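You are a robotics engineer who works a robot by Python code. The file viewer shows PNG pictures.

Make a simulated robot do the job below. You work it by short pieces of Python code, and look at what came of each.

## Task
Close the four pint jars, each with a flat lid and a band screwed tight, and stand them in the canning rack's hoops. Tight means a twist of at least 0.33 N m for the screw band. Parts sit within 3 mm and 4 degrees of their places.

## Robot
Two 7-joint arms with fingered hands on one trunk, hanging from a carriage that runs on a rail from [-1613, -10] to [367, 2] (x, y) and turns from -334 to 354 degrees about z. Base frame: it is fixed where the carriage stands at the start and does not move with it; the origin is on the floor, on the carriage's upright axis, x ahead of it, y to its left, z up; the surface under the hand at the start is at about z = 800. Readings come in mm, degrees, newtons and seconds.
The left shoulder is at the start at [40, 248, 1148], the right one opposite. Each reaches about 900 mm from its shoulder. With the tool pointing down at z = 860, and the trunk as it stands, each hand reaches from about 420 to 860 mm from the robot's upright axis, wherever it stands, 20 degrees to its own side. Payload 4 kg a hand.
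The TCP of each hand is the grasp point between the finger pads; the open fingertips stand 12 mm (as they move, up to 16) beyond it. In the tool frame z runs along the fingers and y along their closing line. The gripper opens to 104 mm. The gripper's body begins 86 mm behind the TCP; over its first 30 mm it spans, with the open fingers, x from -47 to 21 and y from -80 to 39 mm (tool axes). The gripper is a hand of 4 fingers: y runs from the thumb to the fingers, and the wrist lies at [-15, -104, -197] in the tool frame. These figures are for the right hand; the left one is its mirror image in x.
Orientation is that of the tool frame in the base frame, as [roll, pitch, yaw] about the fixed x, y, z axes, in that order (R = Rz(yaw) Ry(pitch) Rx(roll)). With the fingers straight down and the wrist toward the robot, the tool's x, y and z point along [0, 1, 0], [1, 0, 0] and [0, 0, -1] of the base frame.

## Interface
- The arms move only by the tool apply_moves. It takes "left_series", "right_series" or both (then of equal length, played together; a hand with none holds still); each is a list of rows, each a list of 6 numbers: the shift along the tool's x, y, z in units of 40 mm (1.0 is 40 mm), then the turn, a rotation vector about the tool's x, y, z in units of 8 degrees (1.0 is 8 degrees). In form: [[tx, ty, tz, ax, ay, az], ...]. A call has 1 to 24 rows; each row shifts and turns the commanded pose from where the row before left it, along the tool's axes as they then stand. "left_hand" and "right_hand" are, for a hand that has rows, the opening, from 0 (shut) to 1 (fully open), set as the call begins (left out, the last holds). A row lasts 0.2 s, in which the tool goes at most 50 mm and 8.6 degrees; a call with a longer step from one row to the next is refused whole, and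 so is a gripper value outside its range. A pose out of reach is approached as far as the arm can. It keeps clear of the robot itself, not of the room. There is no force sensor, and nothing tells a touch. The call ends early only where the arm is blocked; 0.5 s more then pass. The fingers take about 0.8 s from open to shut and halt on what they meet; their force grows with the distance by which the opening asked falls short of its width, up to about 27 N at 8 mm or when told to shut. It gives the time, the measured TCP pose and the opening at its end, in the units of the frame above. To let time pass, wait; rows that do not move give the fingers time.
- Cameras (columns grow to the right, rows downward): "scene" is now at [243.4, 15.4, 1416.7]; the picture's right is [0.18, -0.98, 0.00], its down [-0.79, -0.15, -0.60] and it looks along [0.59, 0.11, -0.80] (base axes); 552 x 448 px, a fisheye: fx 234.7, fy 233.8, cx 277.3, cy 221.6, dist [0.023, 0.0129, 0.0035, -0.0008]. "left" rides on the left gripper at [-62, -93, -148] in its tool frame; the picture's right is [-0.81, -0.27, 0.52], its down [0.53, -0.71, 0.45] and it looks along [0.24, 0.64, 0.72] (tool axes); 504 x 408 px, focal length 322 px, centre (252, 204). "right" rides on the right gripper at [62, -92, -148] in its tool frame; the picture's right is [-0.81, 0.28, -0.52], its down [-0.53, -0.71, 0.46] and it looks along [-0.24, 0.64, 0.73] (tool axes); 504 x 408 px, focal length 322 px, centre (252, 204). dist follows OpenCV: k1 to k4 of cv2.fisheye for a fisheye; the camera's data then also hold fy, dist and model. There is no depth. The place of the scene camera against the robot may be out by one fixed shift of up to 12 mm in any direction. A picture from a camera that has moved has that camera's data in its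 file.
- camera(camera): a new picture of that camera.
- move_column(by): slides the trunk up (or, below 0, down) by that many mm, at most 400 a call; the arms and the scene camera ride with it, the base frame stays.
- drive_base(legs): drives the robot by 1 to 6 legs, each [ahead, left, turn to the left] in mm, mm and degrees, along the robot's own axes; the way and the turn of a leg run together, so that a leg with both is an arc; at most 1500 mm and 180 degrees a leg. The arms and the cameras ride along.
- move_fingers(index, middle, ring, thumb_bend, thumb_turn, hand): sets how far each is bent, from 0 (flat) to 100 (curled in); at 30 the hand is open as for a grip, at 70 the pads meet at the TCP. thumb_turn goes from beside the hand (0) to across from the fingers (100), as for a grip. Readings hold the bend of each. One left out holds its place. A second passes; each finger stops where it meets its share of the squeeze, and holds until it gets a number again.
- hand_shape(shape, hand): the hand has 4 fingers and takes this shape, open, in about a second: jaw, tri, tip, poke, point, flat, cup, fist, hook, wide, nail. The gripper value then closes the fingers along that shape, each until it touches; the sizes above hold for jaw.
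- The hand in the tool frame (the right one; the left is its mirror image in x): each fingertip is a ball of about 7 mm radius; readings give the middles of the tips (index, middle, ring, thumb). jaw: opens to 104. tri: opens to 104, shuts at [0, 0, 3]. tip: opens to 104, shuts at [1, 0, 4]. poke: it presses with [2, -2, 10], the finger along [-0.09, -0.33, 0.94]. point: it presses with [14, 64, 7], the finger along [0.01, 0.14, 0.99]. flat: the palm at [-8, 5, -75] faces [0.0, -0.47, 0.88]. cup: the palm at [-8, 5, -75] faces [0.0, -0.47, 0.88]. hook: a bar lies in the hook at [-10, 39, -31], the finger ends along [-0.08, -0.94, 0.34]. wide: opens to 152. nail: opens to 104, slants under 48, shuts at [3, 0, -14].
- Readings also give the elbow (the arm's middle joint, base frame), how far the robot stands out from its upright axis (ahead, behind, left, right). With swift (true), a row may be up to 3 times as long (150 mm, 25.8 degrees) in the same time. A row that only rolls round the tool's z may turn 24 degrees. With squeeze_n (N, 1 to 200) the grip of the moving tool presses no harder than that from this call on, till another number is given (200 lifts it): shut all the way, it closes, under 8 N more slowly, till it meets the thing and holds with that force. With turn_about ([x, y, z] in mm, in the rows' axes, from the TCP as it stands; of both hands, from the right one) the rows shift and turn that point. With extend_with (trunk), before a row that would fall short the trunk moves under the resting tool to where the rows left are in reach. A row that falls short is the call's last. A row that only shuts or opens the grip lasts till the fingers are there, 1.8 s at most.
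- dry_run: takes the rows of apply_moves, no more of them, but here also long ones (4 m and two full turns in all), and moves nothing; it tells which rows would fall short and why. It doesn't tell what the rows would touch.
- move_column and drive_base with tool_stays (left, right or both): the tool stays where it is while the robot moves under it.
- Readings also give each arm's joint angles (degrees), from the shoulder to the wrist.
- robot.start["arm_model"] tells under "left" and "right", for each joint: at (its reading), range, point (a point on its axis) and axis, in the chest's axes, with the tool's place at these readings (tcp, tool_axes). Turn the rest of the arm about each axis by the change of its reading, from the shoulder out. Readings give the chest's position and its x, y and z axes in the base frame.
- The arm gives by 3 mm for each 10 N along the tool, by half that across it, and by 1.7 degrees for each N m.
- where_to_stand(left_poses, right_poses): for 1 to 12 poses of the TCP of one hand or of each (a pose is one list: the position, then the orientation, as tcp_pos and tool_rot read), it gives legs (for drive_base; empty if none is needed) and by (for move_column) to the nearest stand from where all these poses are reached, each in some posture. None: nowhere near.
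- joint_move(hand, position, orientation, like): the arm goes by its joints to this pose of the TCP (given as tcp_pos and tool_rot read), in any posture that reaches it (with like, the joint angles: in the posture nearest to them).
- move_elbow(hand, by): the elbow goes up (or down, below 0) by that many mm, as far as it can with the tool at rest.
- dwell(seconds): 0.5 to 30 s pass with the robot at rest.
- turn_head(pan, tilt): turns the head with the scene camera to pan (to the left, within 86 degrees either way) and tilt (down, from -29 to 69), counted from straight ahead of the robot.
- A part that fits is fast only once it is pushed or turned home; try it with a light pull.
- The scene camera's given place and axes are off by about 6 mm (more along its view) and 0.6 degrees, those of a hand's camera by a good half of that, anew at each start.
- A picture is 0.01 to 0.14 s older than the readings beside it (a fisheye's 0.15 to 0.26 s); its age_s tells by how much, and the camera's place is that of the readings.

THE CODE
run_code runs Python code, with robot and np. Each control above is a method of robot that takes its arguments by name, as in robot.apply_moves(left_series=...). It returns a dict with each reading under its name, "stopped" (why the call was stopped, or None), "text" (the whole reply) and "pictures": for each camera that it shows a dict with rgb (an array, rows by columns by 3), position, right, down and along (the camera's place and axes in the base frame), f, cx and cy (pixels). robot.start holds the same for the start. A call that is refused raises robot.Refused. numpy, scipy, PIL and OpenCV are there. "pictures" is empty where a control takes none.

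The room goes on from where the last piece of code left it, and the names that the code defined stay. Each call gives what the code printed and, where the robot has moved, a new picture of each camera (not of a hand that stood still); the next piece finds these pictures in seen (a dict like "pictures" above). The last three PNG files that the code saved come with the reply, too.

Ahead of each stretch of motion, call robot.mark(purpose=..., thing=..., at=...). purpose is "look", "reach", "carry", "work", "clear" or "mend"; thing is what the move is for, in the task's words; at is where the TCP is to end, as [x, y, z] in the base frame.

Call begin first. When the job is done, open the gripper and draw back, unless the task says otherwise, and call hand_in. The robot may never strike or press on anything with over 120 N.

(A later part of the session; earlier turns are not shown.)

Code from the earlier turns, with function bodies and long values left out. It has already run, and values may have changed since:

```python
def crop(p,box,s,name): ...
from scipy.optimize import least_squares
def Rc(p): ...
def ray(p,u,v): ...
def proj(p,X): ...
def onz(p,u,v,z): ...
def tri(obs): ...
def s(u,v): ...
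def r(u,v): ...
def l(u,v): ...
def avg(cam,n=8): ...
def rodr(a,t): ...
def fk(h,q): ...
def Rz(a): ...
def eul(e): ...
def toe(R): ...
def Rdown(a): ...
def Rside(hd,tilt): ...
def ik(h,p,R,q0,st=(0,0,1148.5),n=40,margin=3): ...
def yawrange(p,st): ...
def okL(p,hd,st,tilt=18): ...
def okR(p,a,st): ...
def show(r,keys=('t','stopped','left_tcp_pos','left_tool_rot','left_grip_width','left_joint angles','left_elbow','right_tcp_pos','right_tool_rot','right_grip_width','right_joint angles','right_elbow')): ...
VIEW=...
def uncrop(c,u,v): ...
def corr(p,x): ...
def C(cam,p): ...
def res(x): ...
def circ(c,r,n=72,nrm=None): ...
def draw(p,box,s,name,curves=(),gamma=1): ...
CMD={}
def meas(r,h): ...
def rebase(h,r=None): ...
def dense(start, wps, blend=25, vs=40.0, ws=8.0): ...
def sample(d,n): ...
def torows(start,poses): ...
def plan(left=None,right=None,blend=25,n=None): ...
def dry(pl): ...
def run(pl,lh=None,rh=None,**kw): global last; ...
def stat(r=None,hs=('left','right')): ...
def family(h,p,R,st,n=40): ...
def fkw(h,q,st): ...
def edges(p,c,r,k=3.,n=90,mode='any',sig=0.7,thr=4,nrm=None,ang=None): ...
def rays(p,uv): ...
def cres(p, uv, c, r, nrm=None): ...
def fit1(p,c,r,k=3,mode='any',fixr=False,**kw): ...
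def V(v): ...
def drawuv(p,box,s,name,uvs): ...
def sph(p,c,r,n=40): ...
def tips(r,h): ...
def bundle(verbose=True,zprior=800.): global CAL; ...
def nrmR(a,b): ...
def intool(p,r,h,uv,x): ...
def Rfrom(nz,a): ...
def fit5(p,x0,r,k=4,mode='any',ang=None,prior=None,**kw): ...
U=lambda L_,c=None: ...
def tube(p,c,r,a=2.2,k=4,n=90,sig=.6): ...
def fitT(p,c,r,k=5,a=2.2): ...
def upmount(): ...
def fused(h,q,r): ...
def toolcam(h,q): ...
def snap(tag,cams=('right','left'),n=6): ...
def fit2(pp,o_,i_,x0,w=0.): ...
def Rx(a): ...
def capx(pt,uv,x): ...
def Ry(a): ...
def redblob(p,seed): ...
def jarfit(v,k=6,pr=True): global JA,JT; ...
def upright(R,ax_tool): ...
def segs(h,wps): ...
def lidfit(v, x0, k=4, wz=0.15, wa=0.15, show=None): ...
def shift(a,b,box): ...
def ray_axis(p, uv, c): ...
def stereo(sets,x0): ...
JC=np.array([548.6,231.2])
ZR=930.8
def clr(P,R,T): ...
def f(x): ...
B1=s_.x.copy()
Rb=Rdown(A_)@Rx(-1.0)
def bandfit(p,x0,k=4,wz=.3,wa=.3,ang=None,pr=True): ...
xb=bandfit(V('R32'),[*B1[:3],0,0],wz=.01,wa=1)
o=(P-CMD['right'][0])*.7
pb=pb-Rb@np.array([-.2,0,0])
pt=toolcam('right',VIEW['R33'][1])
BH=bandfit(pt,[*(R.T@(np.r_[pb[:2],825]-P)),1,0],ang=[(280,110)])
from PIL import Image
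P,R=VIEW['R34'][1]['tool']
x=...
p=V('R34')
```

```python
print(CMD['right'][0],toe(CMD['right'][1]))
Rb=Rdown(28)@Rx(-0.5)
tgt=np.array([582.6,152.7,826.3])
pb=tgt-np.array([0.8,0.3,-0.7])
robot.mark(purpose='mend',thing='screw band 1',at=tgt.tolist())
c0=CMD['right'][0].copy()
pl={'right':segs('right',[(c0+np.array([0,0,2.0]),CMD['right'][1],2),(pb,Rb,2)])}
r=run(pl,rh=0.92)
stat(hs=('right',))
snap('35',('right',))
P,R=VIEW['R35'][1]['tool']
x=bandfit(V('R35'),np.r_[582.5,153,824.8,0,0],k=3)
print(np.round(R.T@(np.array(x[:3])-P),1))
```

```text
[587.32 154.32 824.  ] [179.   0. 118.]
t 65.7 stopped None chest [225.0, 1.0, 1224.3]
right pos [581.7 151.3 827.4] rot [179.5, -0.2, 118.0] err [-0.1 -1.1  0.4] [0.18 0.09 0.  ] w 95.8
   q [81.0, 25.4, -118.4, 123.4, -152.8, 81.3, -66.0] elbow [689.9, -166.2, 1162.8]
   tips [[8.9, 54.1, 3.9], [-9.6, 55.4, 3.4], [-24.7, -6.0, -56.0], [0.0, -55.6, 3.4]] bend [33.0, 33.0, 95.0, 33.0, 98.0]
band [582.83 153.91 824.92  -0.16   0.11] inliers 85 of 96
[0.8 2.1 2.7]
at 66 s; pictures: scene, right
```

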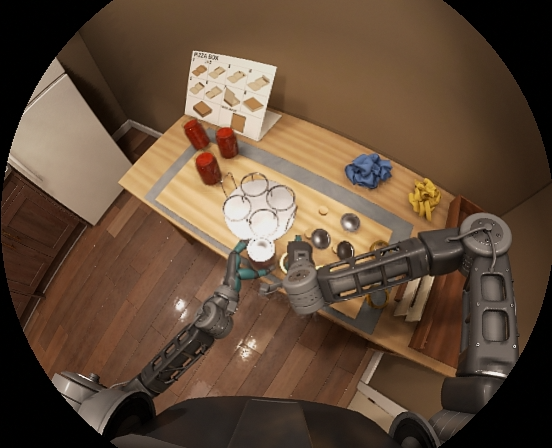

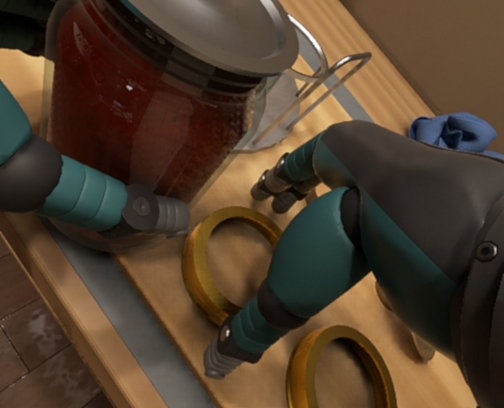

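```python
robot.mark(purpose='reach',thing='screw band 1',at=[582.6,153,826.2])
c0,R0=CMD['right']
pb=c0+R0@np.array([0.8,1.6,1.1])
r=run({'right':segs('right',[(pb,R0,1)])})
stat(hs=('right',))
r=run({'right':segs('right',[(pb,R0,1)])},rh=0.0,squeeze_n=12)
stat(hs=('right',))
snap('36',('right',))
P,R=VIEW['R36'][1]['tool']
x=bandfit(V('R36'),np.r_[582.5,153,824.8,0,0],k=3)
print(np.round(R.T@(np.array(x[:3])-P),1))
```

```text
t 66.3 stopped None chest [225.0, 1.1, 1224.3]
right pos [583.1 155.4 826. ] rot [179.5, -0.2, 118.0] err [0.25 1.54 0.09] [0.18 0.09 0.  ] w 95.8
   q [80.9, 25.2, -118.3, 122.9, -152.8, 81.0, -66.1] elbow [688.5, -168.1, 1163.6]
   tips [[8.9, 54.1, 3.9], [-9.6, 55.4, 3.4], [-24.7, -6.0, -56.0], [0.0, -55.6, 3.4]] bend [33.0, 33.0, 95.0, 33.0, 98.0]
t 68.0 stopped None chest [225.0, 1.0, 1224.3]
right pos [583.  155.4 826.1] rot [179.5, -0.2, 118.0] err [0.15 1.54 0.19] [0.18 0.09 0.  ] w 69.8
   q [80.9, 25.2, -118.3, 122.9, -152.8, 81.0, -66.1] elbow [688.5, -168.1, 1163.6]
   tips [[8.1, 40.2, 4.5], [-9.4, 40.5, 4.5], [-25.3, -7.2, -56.6], [0.3, -43.2, 2.9]] bend [45.0, 45.0, 96.0, 42.0, 99.0]
band [582.47 154.94 824.26   0.13   1.77] inliers 82 of 90
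[-0.1  0.2  2. ]
at 68 s; pictures: scene, right
```

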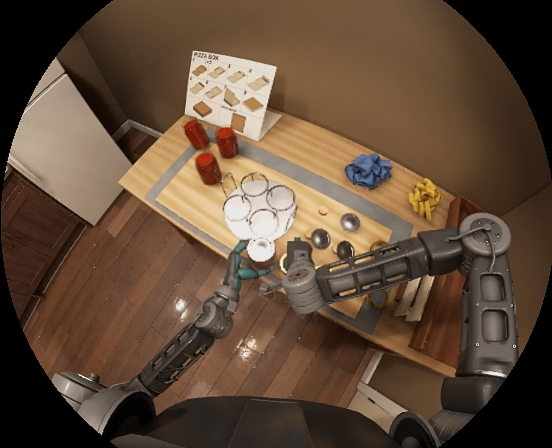

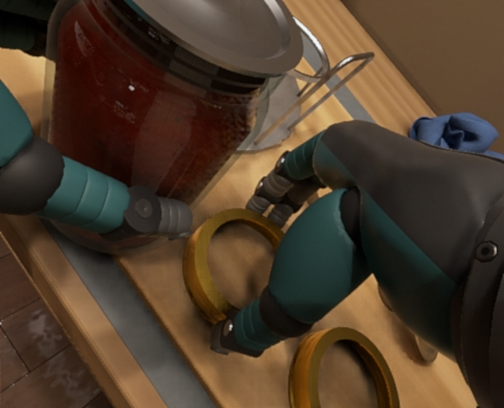

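```python
c0,R0=CMD['right']
pl=plan(right=[(c0+[0,0,12],R0,2),(np.array([583,154,962.]),Rdown(42)),(np.array([547.0,230.0,962.]),Rdown(92))],blend=20)
print(len(pl['right']))
print(dry(pl))
```

```text
11
every row is in reach
right fingertips at the last pose, as now bent (base frame): [[538.0, 270.0, 958.0], [555.0, 270.0, 958.0], [573.0, 224.0, 1018.0], [549.0, 187.0, 958.0]]
at 68 s; pictures: scene
```

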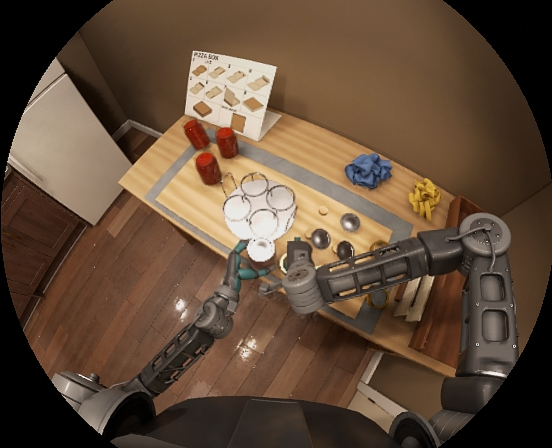

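```python
c0,R0=CMD['right']
pl=plan(right=[(c0+[0,0,12],R0,2.5),(np.array([583,154,975.]),Rdown(42)),(np.array([560,202,975.]),Rdown(75)),(np.array([547.0,230.0,960.]),Rdown(92),1.5)],blend=15)
print(len(pl['right']))
robot.mark(purpose='carry',thing='screw band 1 onto jar 1',at=[547,230,960])
r=run(pl)
stat()
snap('37')
for k in ['R37','L37']:
    p=V(k)
    Image.fromarray(p['rgb'].astype('uint8')).resize((1008,816),Image.LANCZOS).save(f'/tmp/{k}.png')
```

```text
12
t 71.4 stopped None chest [225.1, 1.0, 1224.4]
left pos [551.8 230.1 866.8] rot [174.4, 68.3, 144.7] err [0.65 0.88 0.58] [ 0.14 -0.34 -0.02] w 72.9
   q [-27.5, 24.9, -30.2, 127.0, -44.4, -26.5, 127.2] elbow [-10.8, 297.6, 946.4]
   tips [[-5.9, 38.8, 4.2], [11.6, 40.9, 4.8], [27.1, 40.1, 0.5], [0.4, -44.3, 3.6]] bend [45.0, 44.0, 45.0, 40.0, 99.0]
right pos [547.1 230.8 959.7] rot [179.7, -0.2, -178.1] err [ 0.1  0.8 -0.3] [ 0.29  0.21 -0.1 ] w 69.3
   q [99.2, 29.0, -110.0, 121.1, -114.9, 40.6, -140.2] elbow [694.4, -185.5, 1260.8]
   tips [[9.0, 38.6, 4.2], [-9.2, 38.2, 3.9], [-24.7, -4.3, -65.6], [0.0, -43.3, 3.5]] bend [45.0, 46.0, 100.0, 42.0, 99.0]
at 71 s; pictures: scene, right, R37.png, L37.png
```

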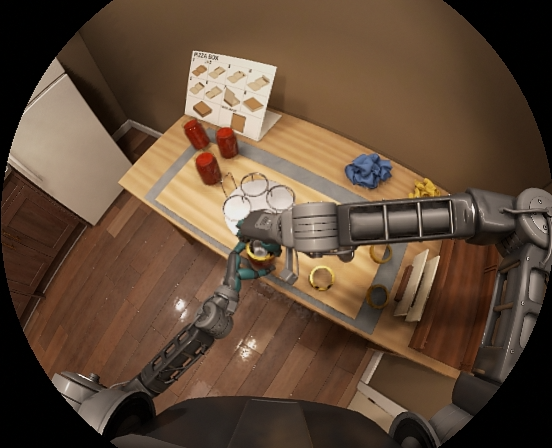

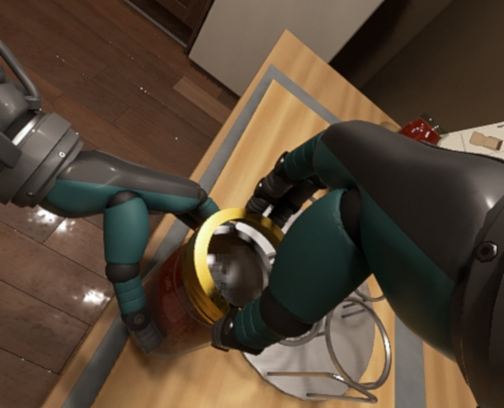

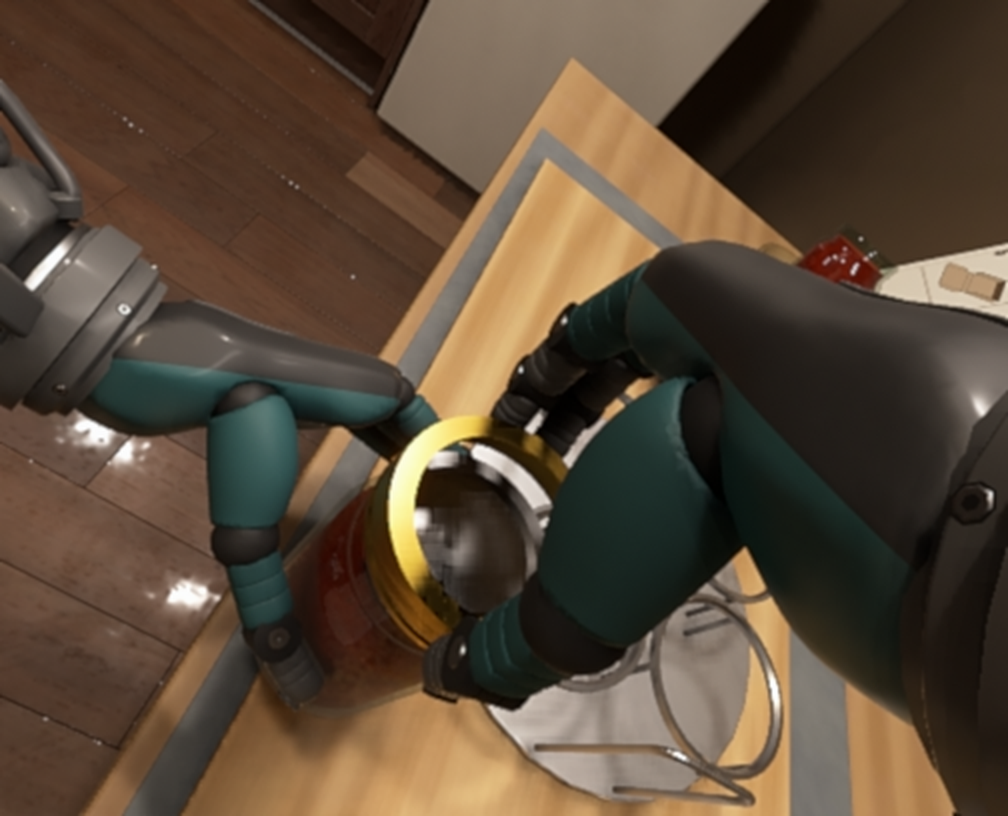

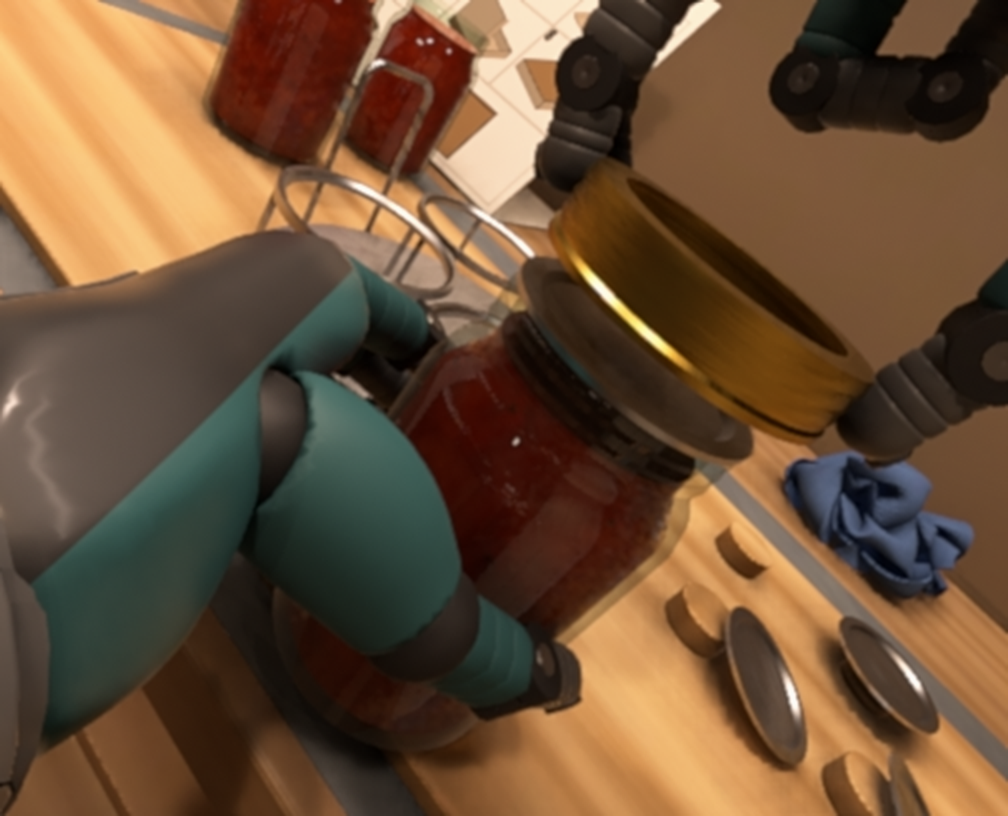

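```python
P,R=VIEW['R37'][1]['tool']
pR=V('R37'); pL=V('L37')
for d in [(0,0,1.5),(0,-2,1.5),(1,-1,2)]:
    x=bandfit(pR,np.r_[P+R@np.array(d),0,0],k=3)
    print(np.round(R.T@(np.array(x[:3])-P),1))
xb=np.array(x)
n=nrmR(xb[3],xb[4]); print(n)
cur=[circ(xb[:3],35.9,nrm=n),circ(xb[:3],28.8,nrm=n),circ(xb[:3]-15*np.array([0,0,1.]),36.3,nrm=n),circ(np.array([546.2,230.3,933.5]),32.8)]
draw(pL,(240,60,450,250),5,'/tmp/a.png',cur,gamma=0.7)
draw(pR,(160,180,330,370),6,'/tmp/b.png',cur[:3])
```

```text
band [546.36 228.84 961.74  -2.51  -0.15] inliers 82 of 100
[ 0.9 -1.6 -2.1]
band [545.25 224.36 968.11  -4.56   0.68] inliers 79 of 90
[ 2.2 -6.  -8.5]
band [545.91 227.09 964.34  -3.51   0.03] inliers 81 of 97
[ 1.5 -3.3 -4.7]
[[ 1.   -0.    0.  ]
 [-0.    1.    0.06]
 [-0.   -0.06  1.  ]]
at 71 s; pictures: a.png, b.png
```

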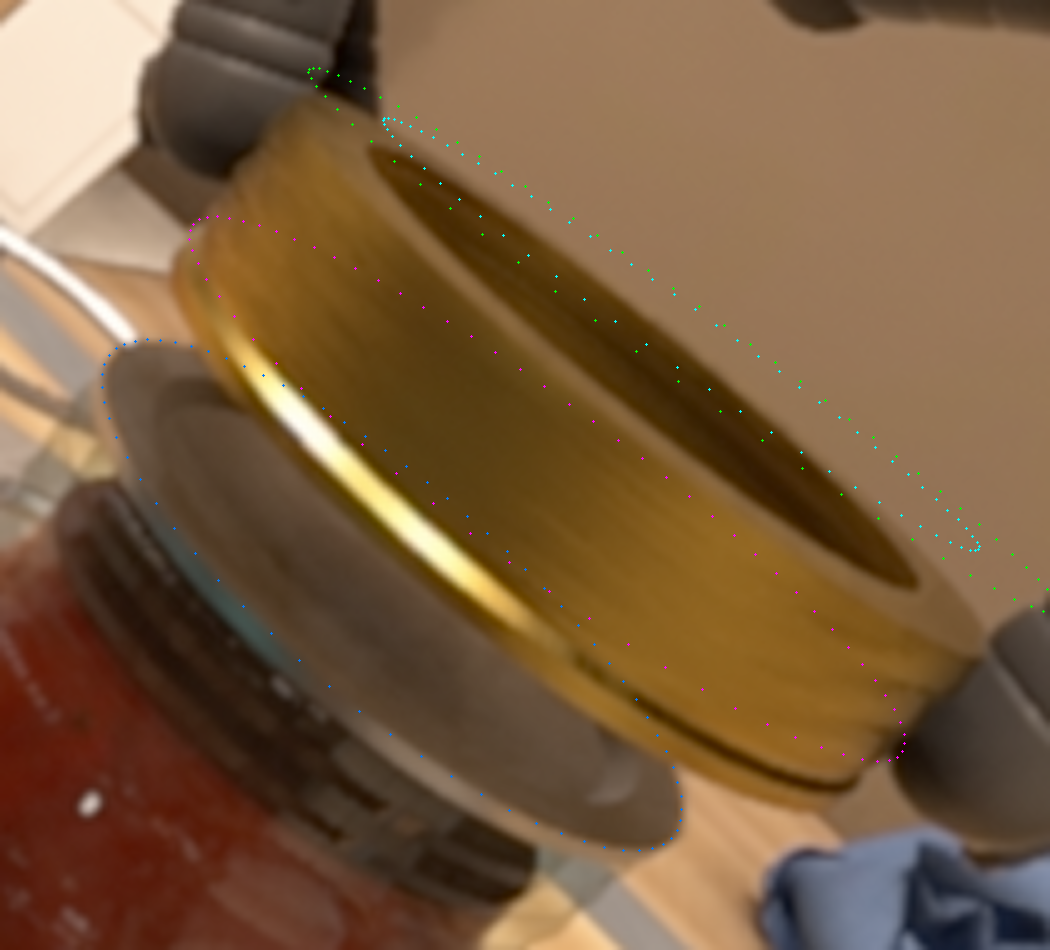

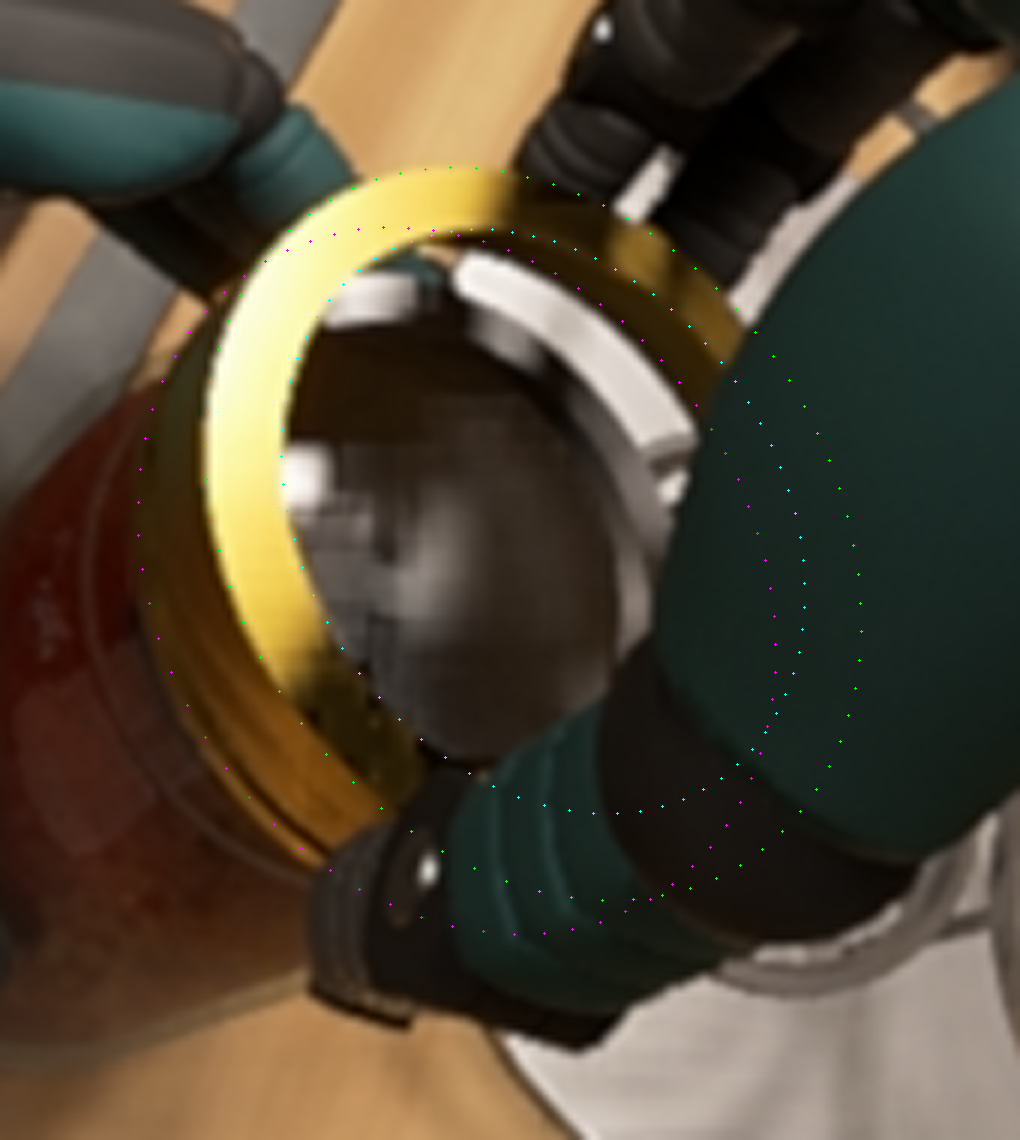

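```python
from scipy.optimize import least_squares
def ringres(p,uv,x,r,dz=0):
    Rn=nrmR(x[3],x[4]); c=np.array(x[:3])+Rn[:,2]*dz
    return cres(p,np.array(uv,float),c,r,nrm=Rn)
cL=(240,60,450,250,5)
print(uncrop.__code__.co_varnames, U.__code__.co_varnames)
def unc(pts,box,s): return np.array([[box[0]+(u+0.5)/s-0.5,box[1]+(v+0.5)/s-0.5] for u,v in pts])
inL=unc([(368,150),(400,195),(480,275),(600,385),(720,475),(840,555),(917,586),(880,530),(800,455),(700,365),(600,285),(500,215),(430,170)],cL[:4],5)
e=edges(pR,xb[:3],35.9,k=2,nrm=nrmR(xb[3],xb[4]),thr=4)
print(type(e),np.shape(e))
```

```text
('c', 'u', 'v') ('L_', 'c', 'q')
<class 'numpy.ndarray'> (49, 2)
at 71 s; pictures: none, as the robot has not moved
```

```python
import dis
def chk(pL):
    # how does cres take nrm?
    x=np.r_[547,230,958,0,0.]
    try:
        print(ringres(pL,inL,x,28.8)[:3])
    except Exception as ex: print('ERR',ex)
chk(pL)
def bandst(pR,pL,x0,ptsL=None,its=(3,2,1.2),pr=True):
    x=np.array(x0,float)
    for k in its:
        Rn=nrmR(x[3],x[4])
        S=[]
        if pR is not None:
            S+= [(pR,edges(pR,x[:3],35.9,k=k,nrm=Rn,thr=4),35.9,0),(pR,edges(pR,x[:3],28.8,k=k,nrm=Rn,thr=4),28.8,0)]
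        if ptsL is not None and k==its[0]:
            S+=[(pL,np.repeat(ptsL,4,0),28.8,0)]
        else:
            S+=[(pL,edges(pL,x[:3],28.8,k=k,nrm=Rn,thr=3),28.8,0)]
        S=[s for s in S if len(s[1])]
        f=lambda y: np.concatenate([ringres(p,uv,y,r,dz) for p,uv,r,dz in S])
        o=least_squares(f,x,loss='cauchy',f_scale=0.3); x=o.x
    if pr: print('band stereo',np.round(x,2),'inl',(abs(o.fun)<0.6).sum(),'of',len(o.fun),[len(s[1]) for s in S])
    return x
xs=bandst(pR,pL,np.r_[P+R@np.array([0,0,1.]),0,0],ptsL=inL)
print(np.round(R.T@(xs[:3]-P),2))
n=nrmR(xs[3],xs[4])
cur=[circ(xs[:3],35.9,nrm=n),circ(xs[:3],28.8,nrm=n),circ(xs[:3]-14.5*n[:,2],36.6,nrm=n),circ(np.array([546.2,230.3,933.5]),32.8)]
draw(pL,(240,60,450,250),5,'/tmp/a.png',cur,gamma=0.7)
draw(pR,(160,180,330,370),6,'/tmp/b.png',cur[:3])
```

```text
[-1.14  3.85 11.1 ]
band stereo [546.66 229.54 960.66  -1.4   -0.21] inl 132 of 164 [50, 48, 66]
[ 0.62 -0.88 -0.98]
at 71 s; pictures: a.png, b.png
```

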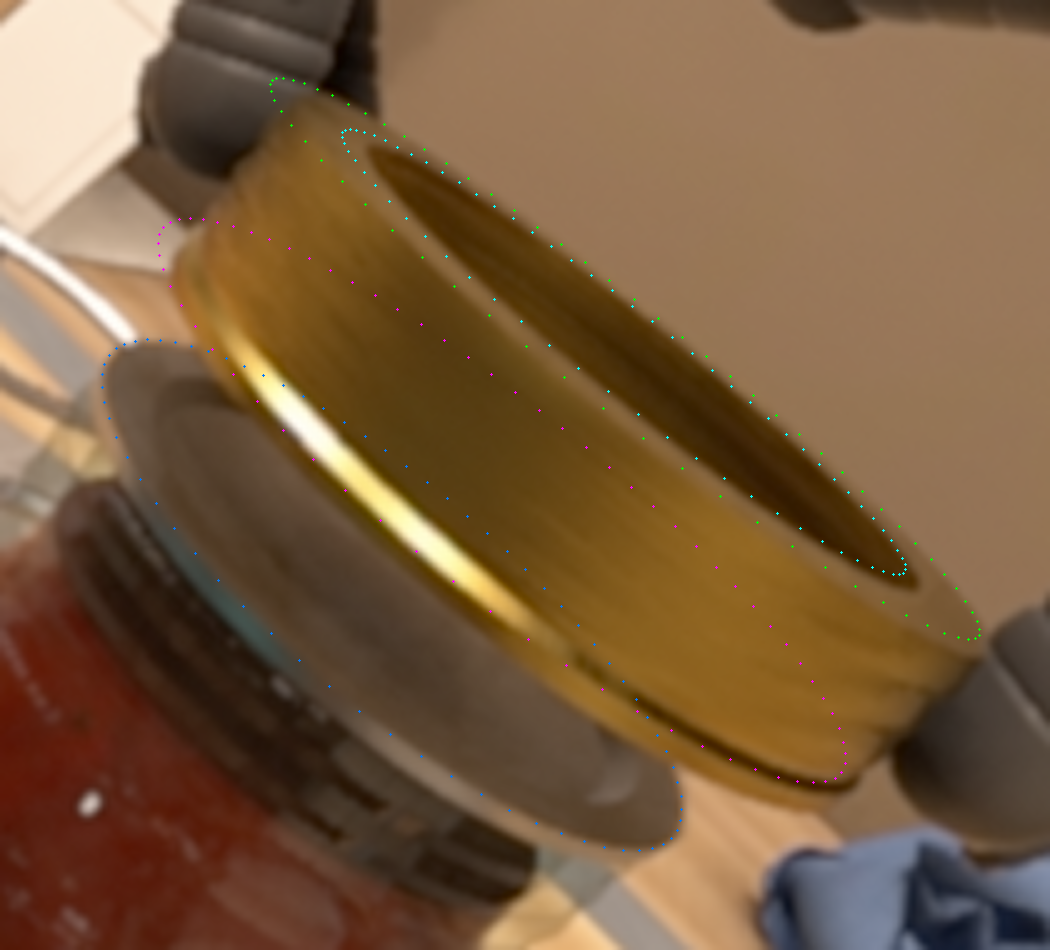

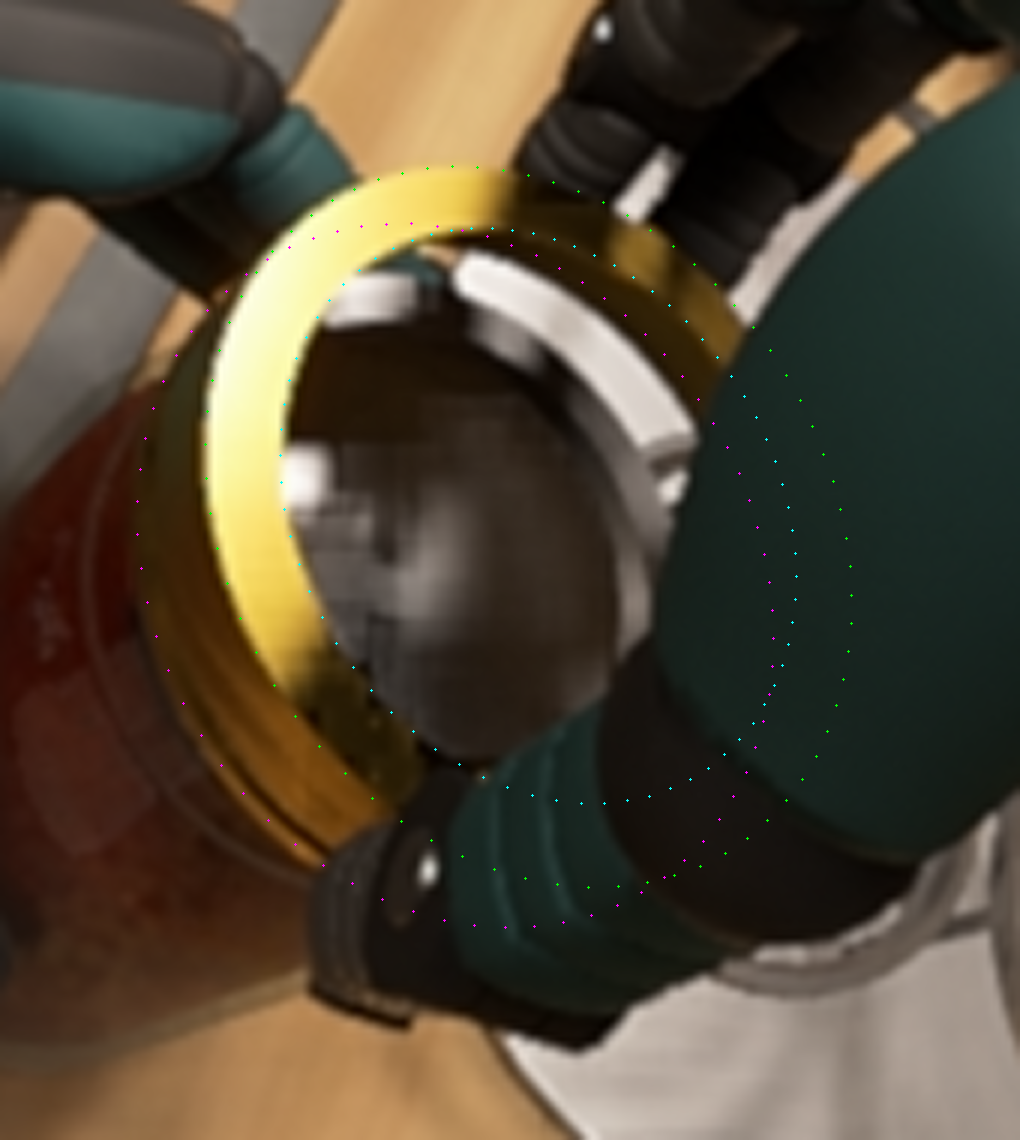

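```python
def bandL(pL,x0,pts=None,wx=1.0,its=(2,1.5,1.2),pr=True):
    x=np.array(x0,float); x00=x.copy()
    for i,k in enumerate(its):
        Rn=nrmR(x[3],x[4])
        uv=pts if (pts is not None and i==0) else edges(pL,x[:3],28.8,k=k,nrm=Rn,thr=3,n=120)
        f=lambda y: np.r_[ringres(pL,uv,y,28.8),wx*(y[0]-x00[0])]
        o=least_squares(f,x,loss='cauchy',f_scale=0.3); x=o.x
    if pr: print('band L',np.round(x,2),'inl',(abs(o.fun)<0.6).sum(),'of',len(o.fun))
    return x
for wx in (2,0.05):
    xl=bandL(pL,np.r_[547,228,960,0,0],pts=inL,wx=wx)
n=nrmR(xl[3],xl[4])
cur=[circ(xl[:3],35.9,nrm=n),circ(xl[:3],28.8,nrm=n),circ(xl[:3]-15.5*n[:,2],36.6,nrm=n),circ(np.array([546.2,230.3,933.5]),32.8)]
draw(pL,(240,60,450,250),5,'/tmp/a.png',cur,gamma=0.7)
```

```text
band L [549.26 228.03 960.44  -0.84  -0.23] inl 120 of 121
band L [549.34 228.03 960.43  -0.85  -0.23] inl 121 of 121
at 71 s; pictures: a.png
```

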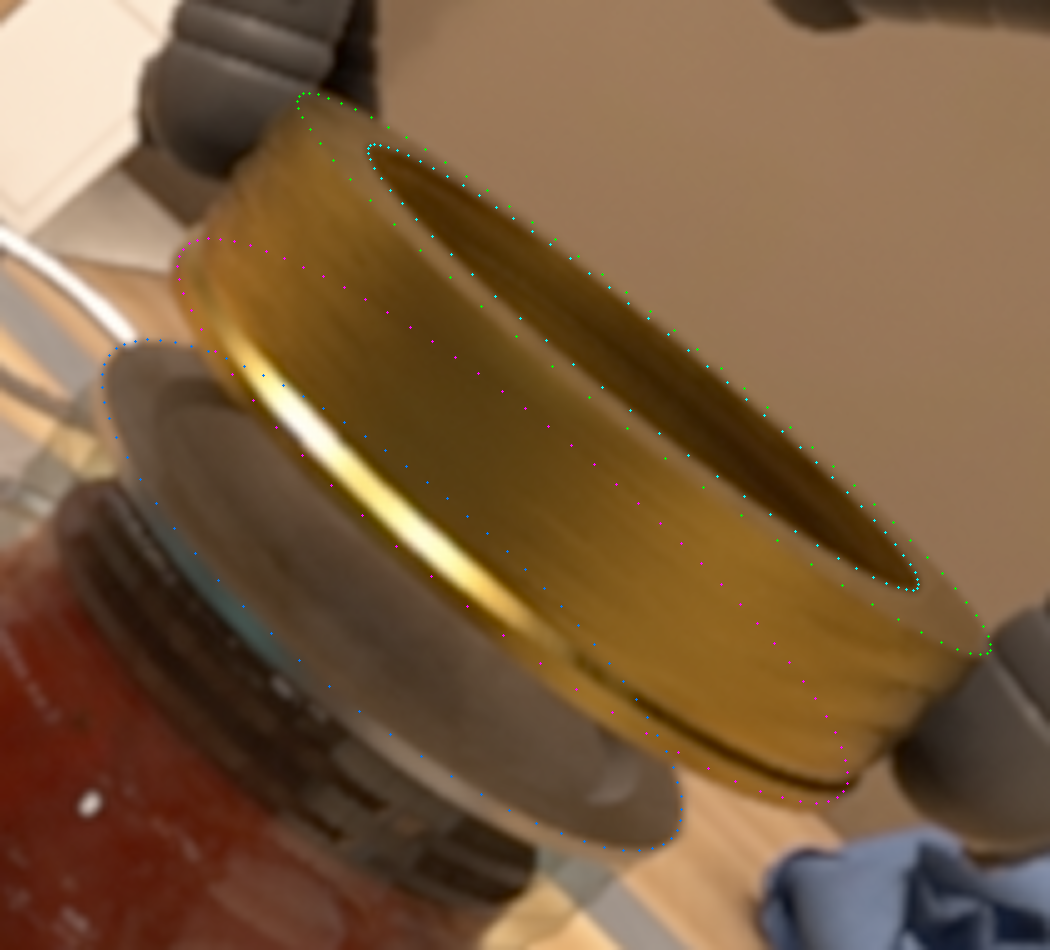

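```python
# lid in left cam again
def ringfit(p,x0,rs,fix=(),its=(2,1.5,1.2),ang=None,thr=3,w=3.0,pr=True,name=''):
    x=np.array(x0,float); x00=x.copy()
    for k in its:
        Rn=nrmR(x[3],x[4])
        S=[(edges(p,x[:3]+Rn[:,2]*dz,r,k=k,nrm=Rn,thr=thr,n=120,ang=ang),r,dz) for r,dz in rs]
        S=[s for s in S if len(s[0])]
        f=lambda y: np.concatenate([ringres(p,uv,y,r,dz) for uv,r,dz in S]+[np.array([w*(y[i]-x00[i]) for i in fix])*10])
        o=least_squares(f,x,loss='cauchy',f_scale=0.3); x=o.x
    if pr: print(name,np.round(x,2),'inl',(abs(o.fun)<0.6).sum(),'of',len(o.fun))
    return x
def fixfit(p,x0,S,free):
    x=np.array(x0,float)
    def f(v):
        y=x.copy(); y[list(free)]=v
        return np.concatenate([ringres(p,uv,y,r,dz) for uv,r,dz in S])
    o=least_squares(f,x[list(free)],loss='cauchy',f_scale=0.3); x[list(free)]=o.x
    return x,o.fun
def autofit(p,x0,rs,free,its=(2,1.5,1.2),ang=None,thr=3,name=''):
    x=np.array(x0,float)
    for k in its:
        Rn=nrmR(x[3],x[4])
        S=[(edges(p,x[:3]+Rn[:,2]*dz,r,k=k,nrm=Rn,thr=thr,n=120,ang=ang),r,dz) for r,dz in rs]
        S=[s for s in S if len(s[0])]
        x,fun=fixfit(p,x,S,free)
    print(name,np.round(x,2),'inl',(abs(fun)<0.6).sum(),'of',len(fun))
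    return x
xbR=autofit(pR,np.r_[546.7,229.6,960.4,-0.85,-0.23],[(35.9,0),(28.8,0)],(0,1),name='band R')
xlL=autofit(pL,np.r_[546.2,230.3,933.5,0,0],[(32.8,0)],(0,1,2,3,4),name='lid L')
cur=[circ(np.array([547.,231.5,933.5]),32.8),circ(np.array([547.,231.5,933.5]),27.8),circ(np.array([547.,231.5,910]),37.5)]
draw(pR,(140,180,310,370),6,'/tmp/b.png',cur,gamma=0.6)
```

```text
band R [546.78 229.75 960.4   -0.85  -0.23] inl 97 of 132
lid L [546.09 230.09 933.55  -0.15   0.31] inl 72 of 79
at 71 s; pictures: b.png
```

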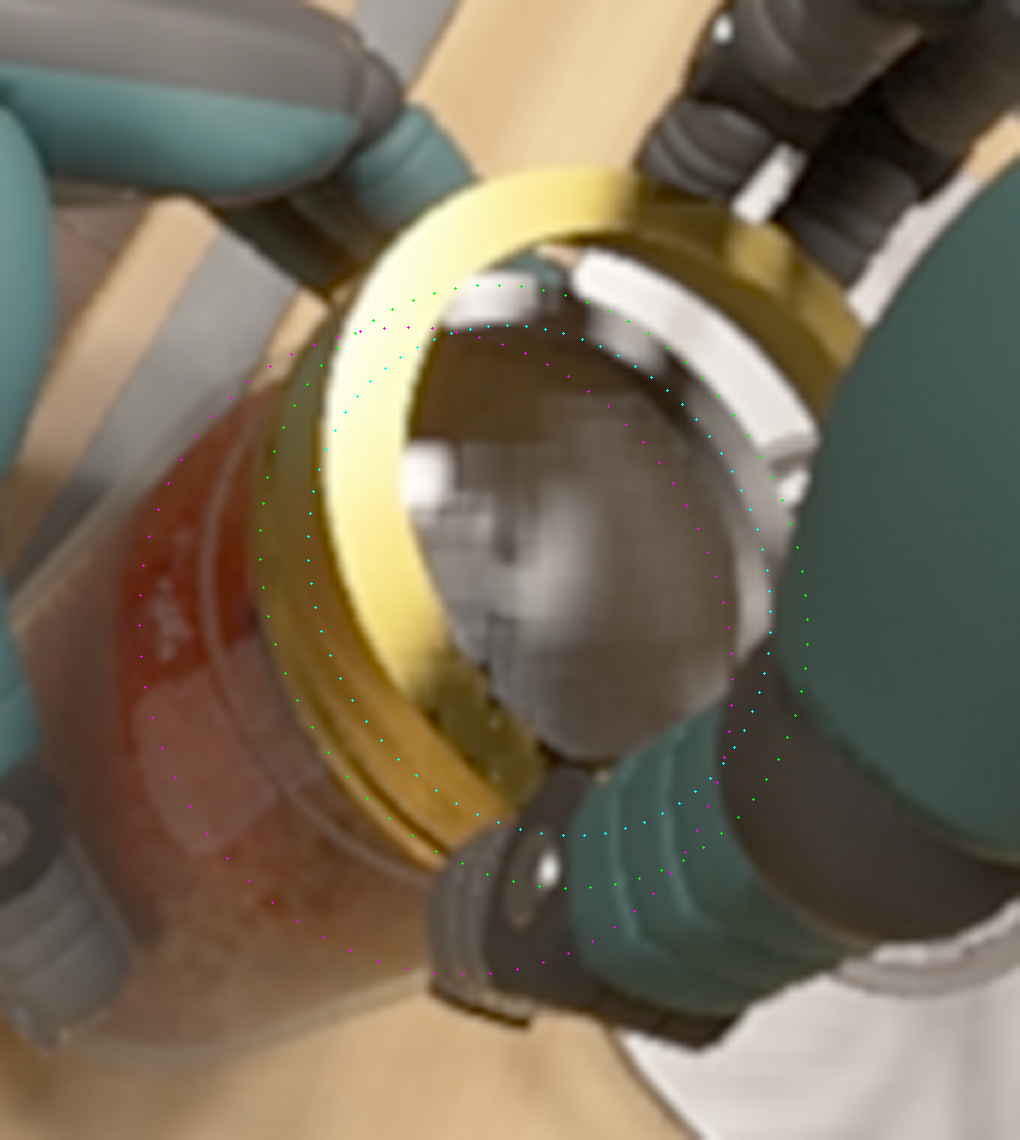

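```python
pts=unc([(475,274),(500,271),(535,275),(580,291),(640,325),(700,377),(740,430),(770,480),(790,525)],(140,180,310,370),6)
x,fun=fixfit(pR,np.r_[547,231.5,933.5,0,0],[(pts,33.1,0)],(0,1)); print(x,fun)
x2=autofit(pR,x,[(33.1,0)],(0,1),its=(1.2,1.0),ang=(-20,130),name='lid R')
cur=[circ(x2[:3],33.1),circ(x2[:3],27.8),circ(x2[:3]-[0,0,23.5],37.5),circ(x2[:3]-[0,0,120],38)]
draw(pR,(120,180,310,380),5,'/tmp/b.png',cur,gamma=0.6)
```

```text
[544.92 231.72 933.5    0.     0.  ] [ 0.46 -0.17 -0.38 -0.04  0.2   0.13  0.12 -0.49 -1.19]
Traceback (most recent call last):
  File "code87", line 4, in <module>
    x2=autofit(pR,x,[(33.1,0)],(0,1),its=(1.2,1.0),ang=(-20,130),name='lid R')
  File "code86", line 24, in autofit
    S=[(edges(p,x[:3]+Rn[:,2]*dz,r,k=k,nrm=Rn,thr=thr,n=120,ang=ang),r,dz) for r,dz in rs]
        ~~~~~^^^^^^^^^^^^^^^^^^^^^^^^^^^^^^^^^^^^^^^^^^^^^^^^^^^^^^^
  File "code14", line 12, in edges
    if ang is not None and not any((i*360/n-a0)%360<=(a1-a0)%360 for a0,a1 in ang): continue
                               ~~~^^^^^^^^^^^^^^^^^^^^^^^^^^^^^^^^^^^^^^^^^^^^^^^^
  File "code14", line 12, in <genexpr>
    if ang is not None and not any((i*360/n-a0)%360<=(a1-a0)%360 for a0,a1 in ang): continue
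                                                                     ^^^^^
TypeError: cannot unpack non-iterable int object
at 71 s; pictures: none, as the robot has not moved
```

```python
x2=autofit(pR,x,[(33.1,0)],(0,1),its=(1.2,1.0),ang=[(-20,130)],name='lid R')
cur=[circ(x2[:3],33.1),circ(x2[:3],27.8),circ(x2[:3]-[0,0,23.5],37.5),circ(x2[:3]-[0,0,120],38)]
draw(pR,(120,180,310,380),5,'/tmp/b.png',cur,gamma=0.6)
```

```text
lid R [546.   231.75 933.5    0.     0.  ] inl 26 of 32
at 71 s; pictures: b.png
```

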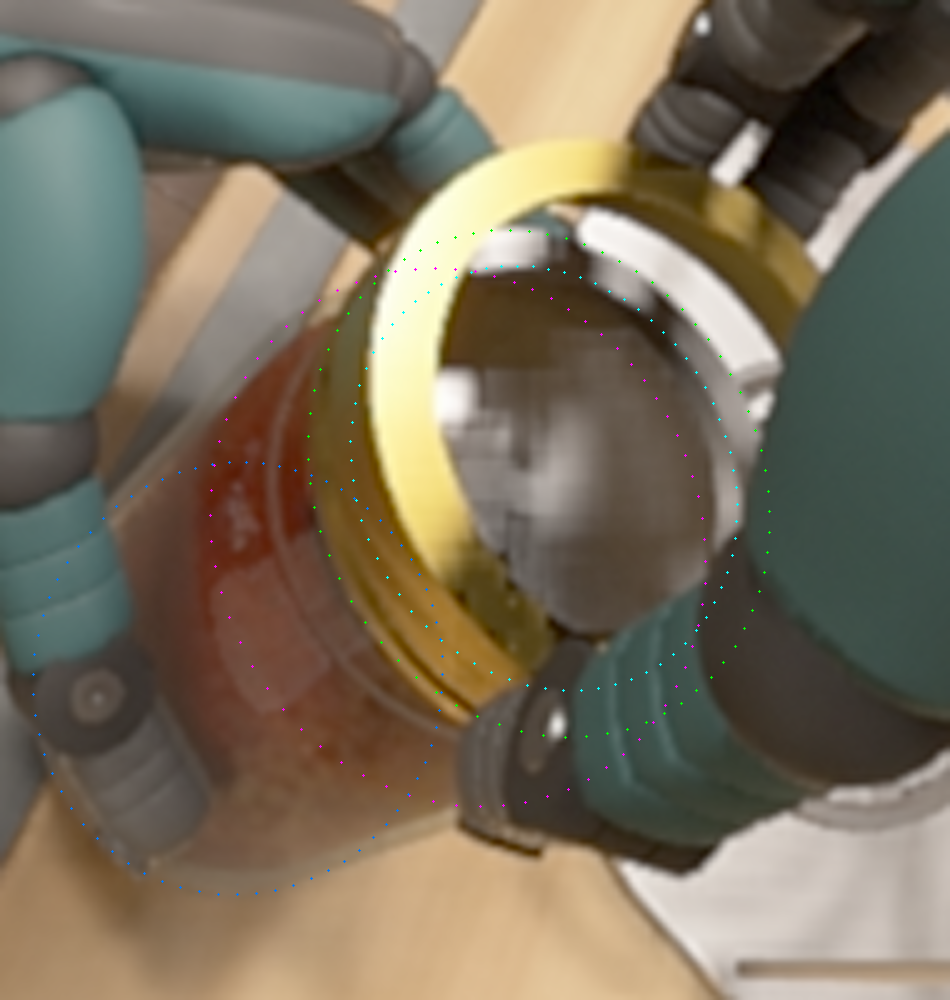

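```python
c0,R0=CMD['right']
R1=Rx(0.6)@R0
p1=c0+np.array([-1.6,2.3,-10.0])
robot.mark(purpose='carry',thing='screw band 1 onto jar 1',at=p1.tolist())
r=run({'right':segs('right',[(p1,R1,2)])})
stat(hs=('right',))
snap('38')
pR=V('R38'); pL=V('L38')
xl=bandL(pL,np.r_[547.7,230.3,950.4,-0.2,-0.2],wx=0.05,its=(3,2,1.5,1.2))
xlL2=autofit(pL,np.r_[546.2,230.3,933.5,0,0],[(32.8,0)],(0,1),name='lid L',ang=[(100,280)])
xbR=autofit(pR,np.r_[545.2,232,xl[2],xl[3],xl[4]],[(35.9,0),(28.8,0)],(0,1),name='band R',its=(3,2,1.2))
n=nrmR(xl[3],xl[4])
cur=[circ(xl[:3],35.9,nrm=n),circ(xl[:3],28.8,nrm=n),circ(xl[:3]-15.5*n[:,2],36.6,nrm=n),circ(xlL[:3],32.8)]
draw(pL,(240,70,450,260),5,'/tmp/a.png',cur,gamma=0.7)
cur=[circ(x2[:3],33.1),circ(x2[:3],27.8),circ(xbR[:3],28.8)]
draw(pR,(140,180,310,370),5,'/tmp/b.png',cur,gamma=0.6)
```

```text
t 73.0 stopped None chest [225.0, 1.0, 1224.3]
right pos [545.1 232.4 951.5] rot [179.6, 0.1, -178.0] err [-0.3  0.1  1.5] [-0.2  -0.09 -0.  ] w 69.6
   q [97.8, 28.3, -110.4, 120.8, -117.6, 40.5, -138.9] elbow [695.1, -182.9, 1254.2]
   tips [[9.0, 38.6, 4.2], [-9.2, 38.2, 3.9], [-24.7, -4.3, -65.6], [0.0, -43.3, 3.5]] bend [45.0, 46.0, 100.0, 42.0, 99.0]
band L [548.46 229.77 949.81  -0.55  -0.66] inl 121 of 121
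lid L [547.64 231.26 933.5    0.     0.  ] inl 32 of 43
band R [545.16 232.69 949.81  -0.55  -0.66] inl 94 of 135
at 73 s; pictures: scene, right, a.png, b.png
```

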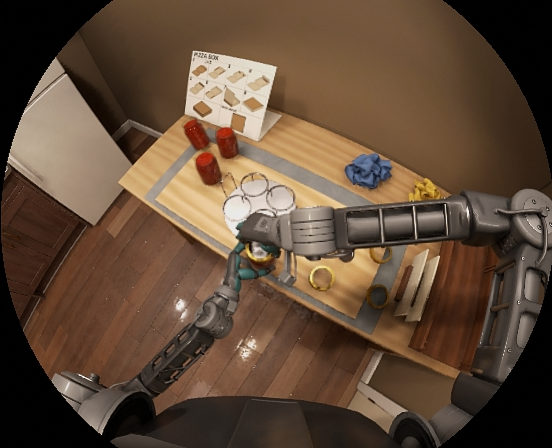

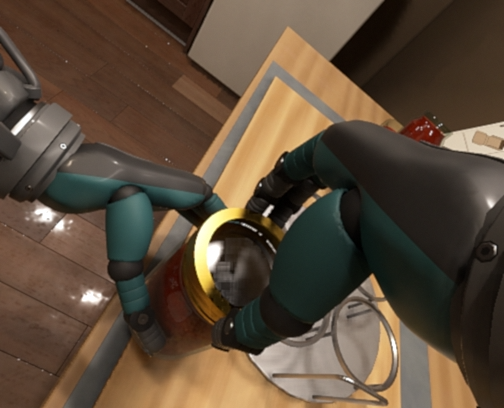

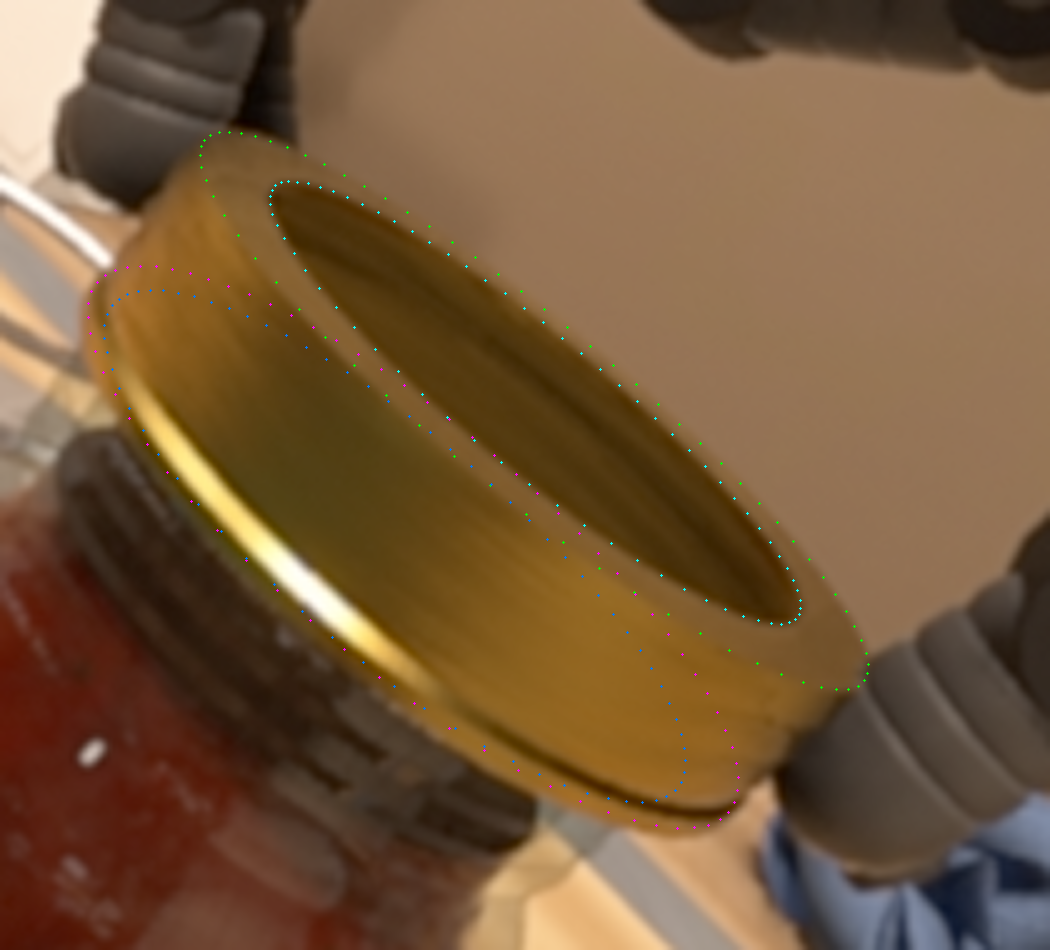

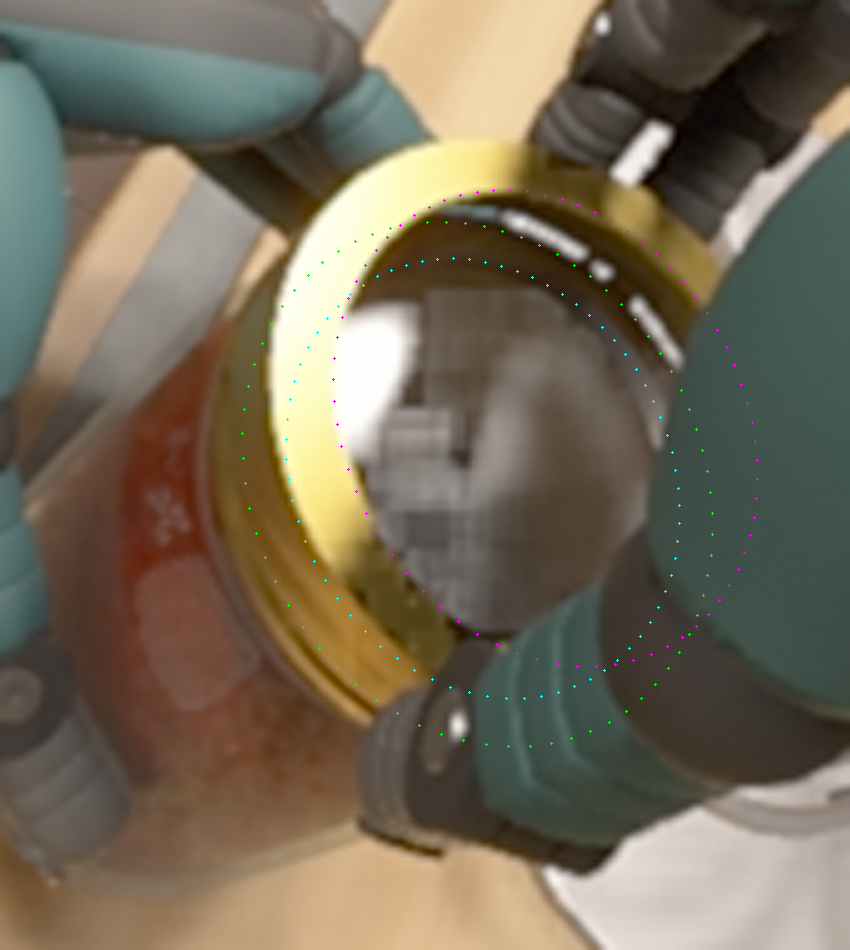

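```python
c0,R0=CMD['right']
R1=Ry(0.3)@Rx(0.3)@R0
p1=c0+np.array([-0.4,0.6,-10.0])
robot.mark(purpose='carry',thing='screw band 1 onto jar 1',at=p1.tolist())
r=run({'right':segs('right',[(c0+np.array([-0.4,0.6,-1.0]),R1,1),(p1,R1,3)])})
stat()
snap('39')
pR=V('R39'); pL=V('L39')
xl=bandL(pL,np.r_[548.2,230.3,940.5,-0.2,-0.2],wx=0.05,its=(4,3,2,1.5,1.2))
n=nrmR(xl[3],xl[4])
cur=[circ(xl[:3],35.9,nrm=n),circ(xl[:3],28.8,nrm=n),circ(xl[:3]-15.5*n[:,2],36.6,nrm=n),circ(xlL[:3],32.8)]
draw(pL,(220,80,430,270),5,'/tmp/a.png',cur,gamma=0.7)
```

```text
t 74.0 stopped None chest [225.2, 1.1, 1224.4]
left pos [551.7 230.1 866.7] rot [174.4, 68.2, 144.8] err [0.55 0.88 0.48] [ 0.2  -0.26  0.08] w 72.8
   q [-27.5, 24.9, -30.2, 127.1, -44.4, -26.5, 127.2] elbow [-12.8, 297.7, 946.6]
   tips [[-5.9, 38.8, 4.2], [10.9, 40.9, 4.1], [27.3, 41.2, 0.1], [0.4, -44.3, 3.6]] bend [45.0, 44.0, 45.0, 40.0, 99.0]
right pos [546.8 233.1 942.2] rot [178.9, -0.1, -178.1] err [1.8 0.2 2.2] [ 0.2  -0.16 -0.1 ] w 69.8
   q [96.4, 28.4, -110.8, 120.4, -119.7, 39.7, -138.3] elbow [696.3, -181.0, 1248.6]
   tips [[9.0, 38.6, 4.2], [-9.0, 39.3, 4.4], [-24.7, -4.3, -65.6], [-1.2, -42.4, 3.2]] bend [45.0, 46.0, 100.0, 42.0, 99.0]
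band L [548.91 231.2  941.76  -0.05   0.02] inl 116 of 120
at 74 s; pictures: scene, right, a.png
```

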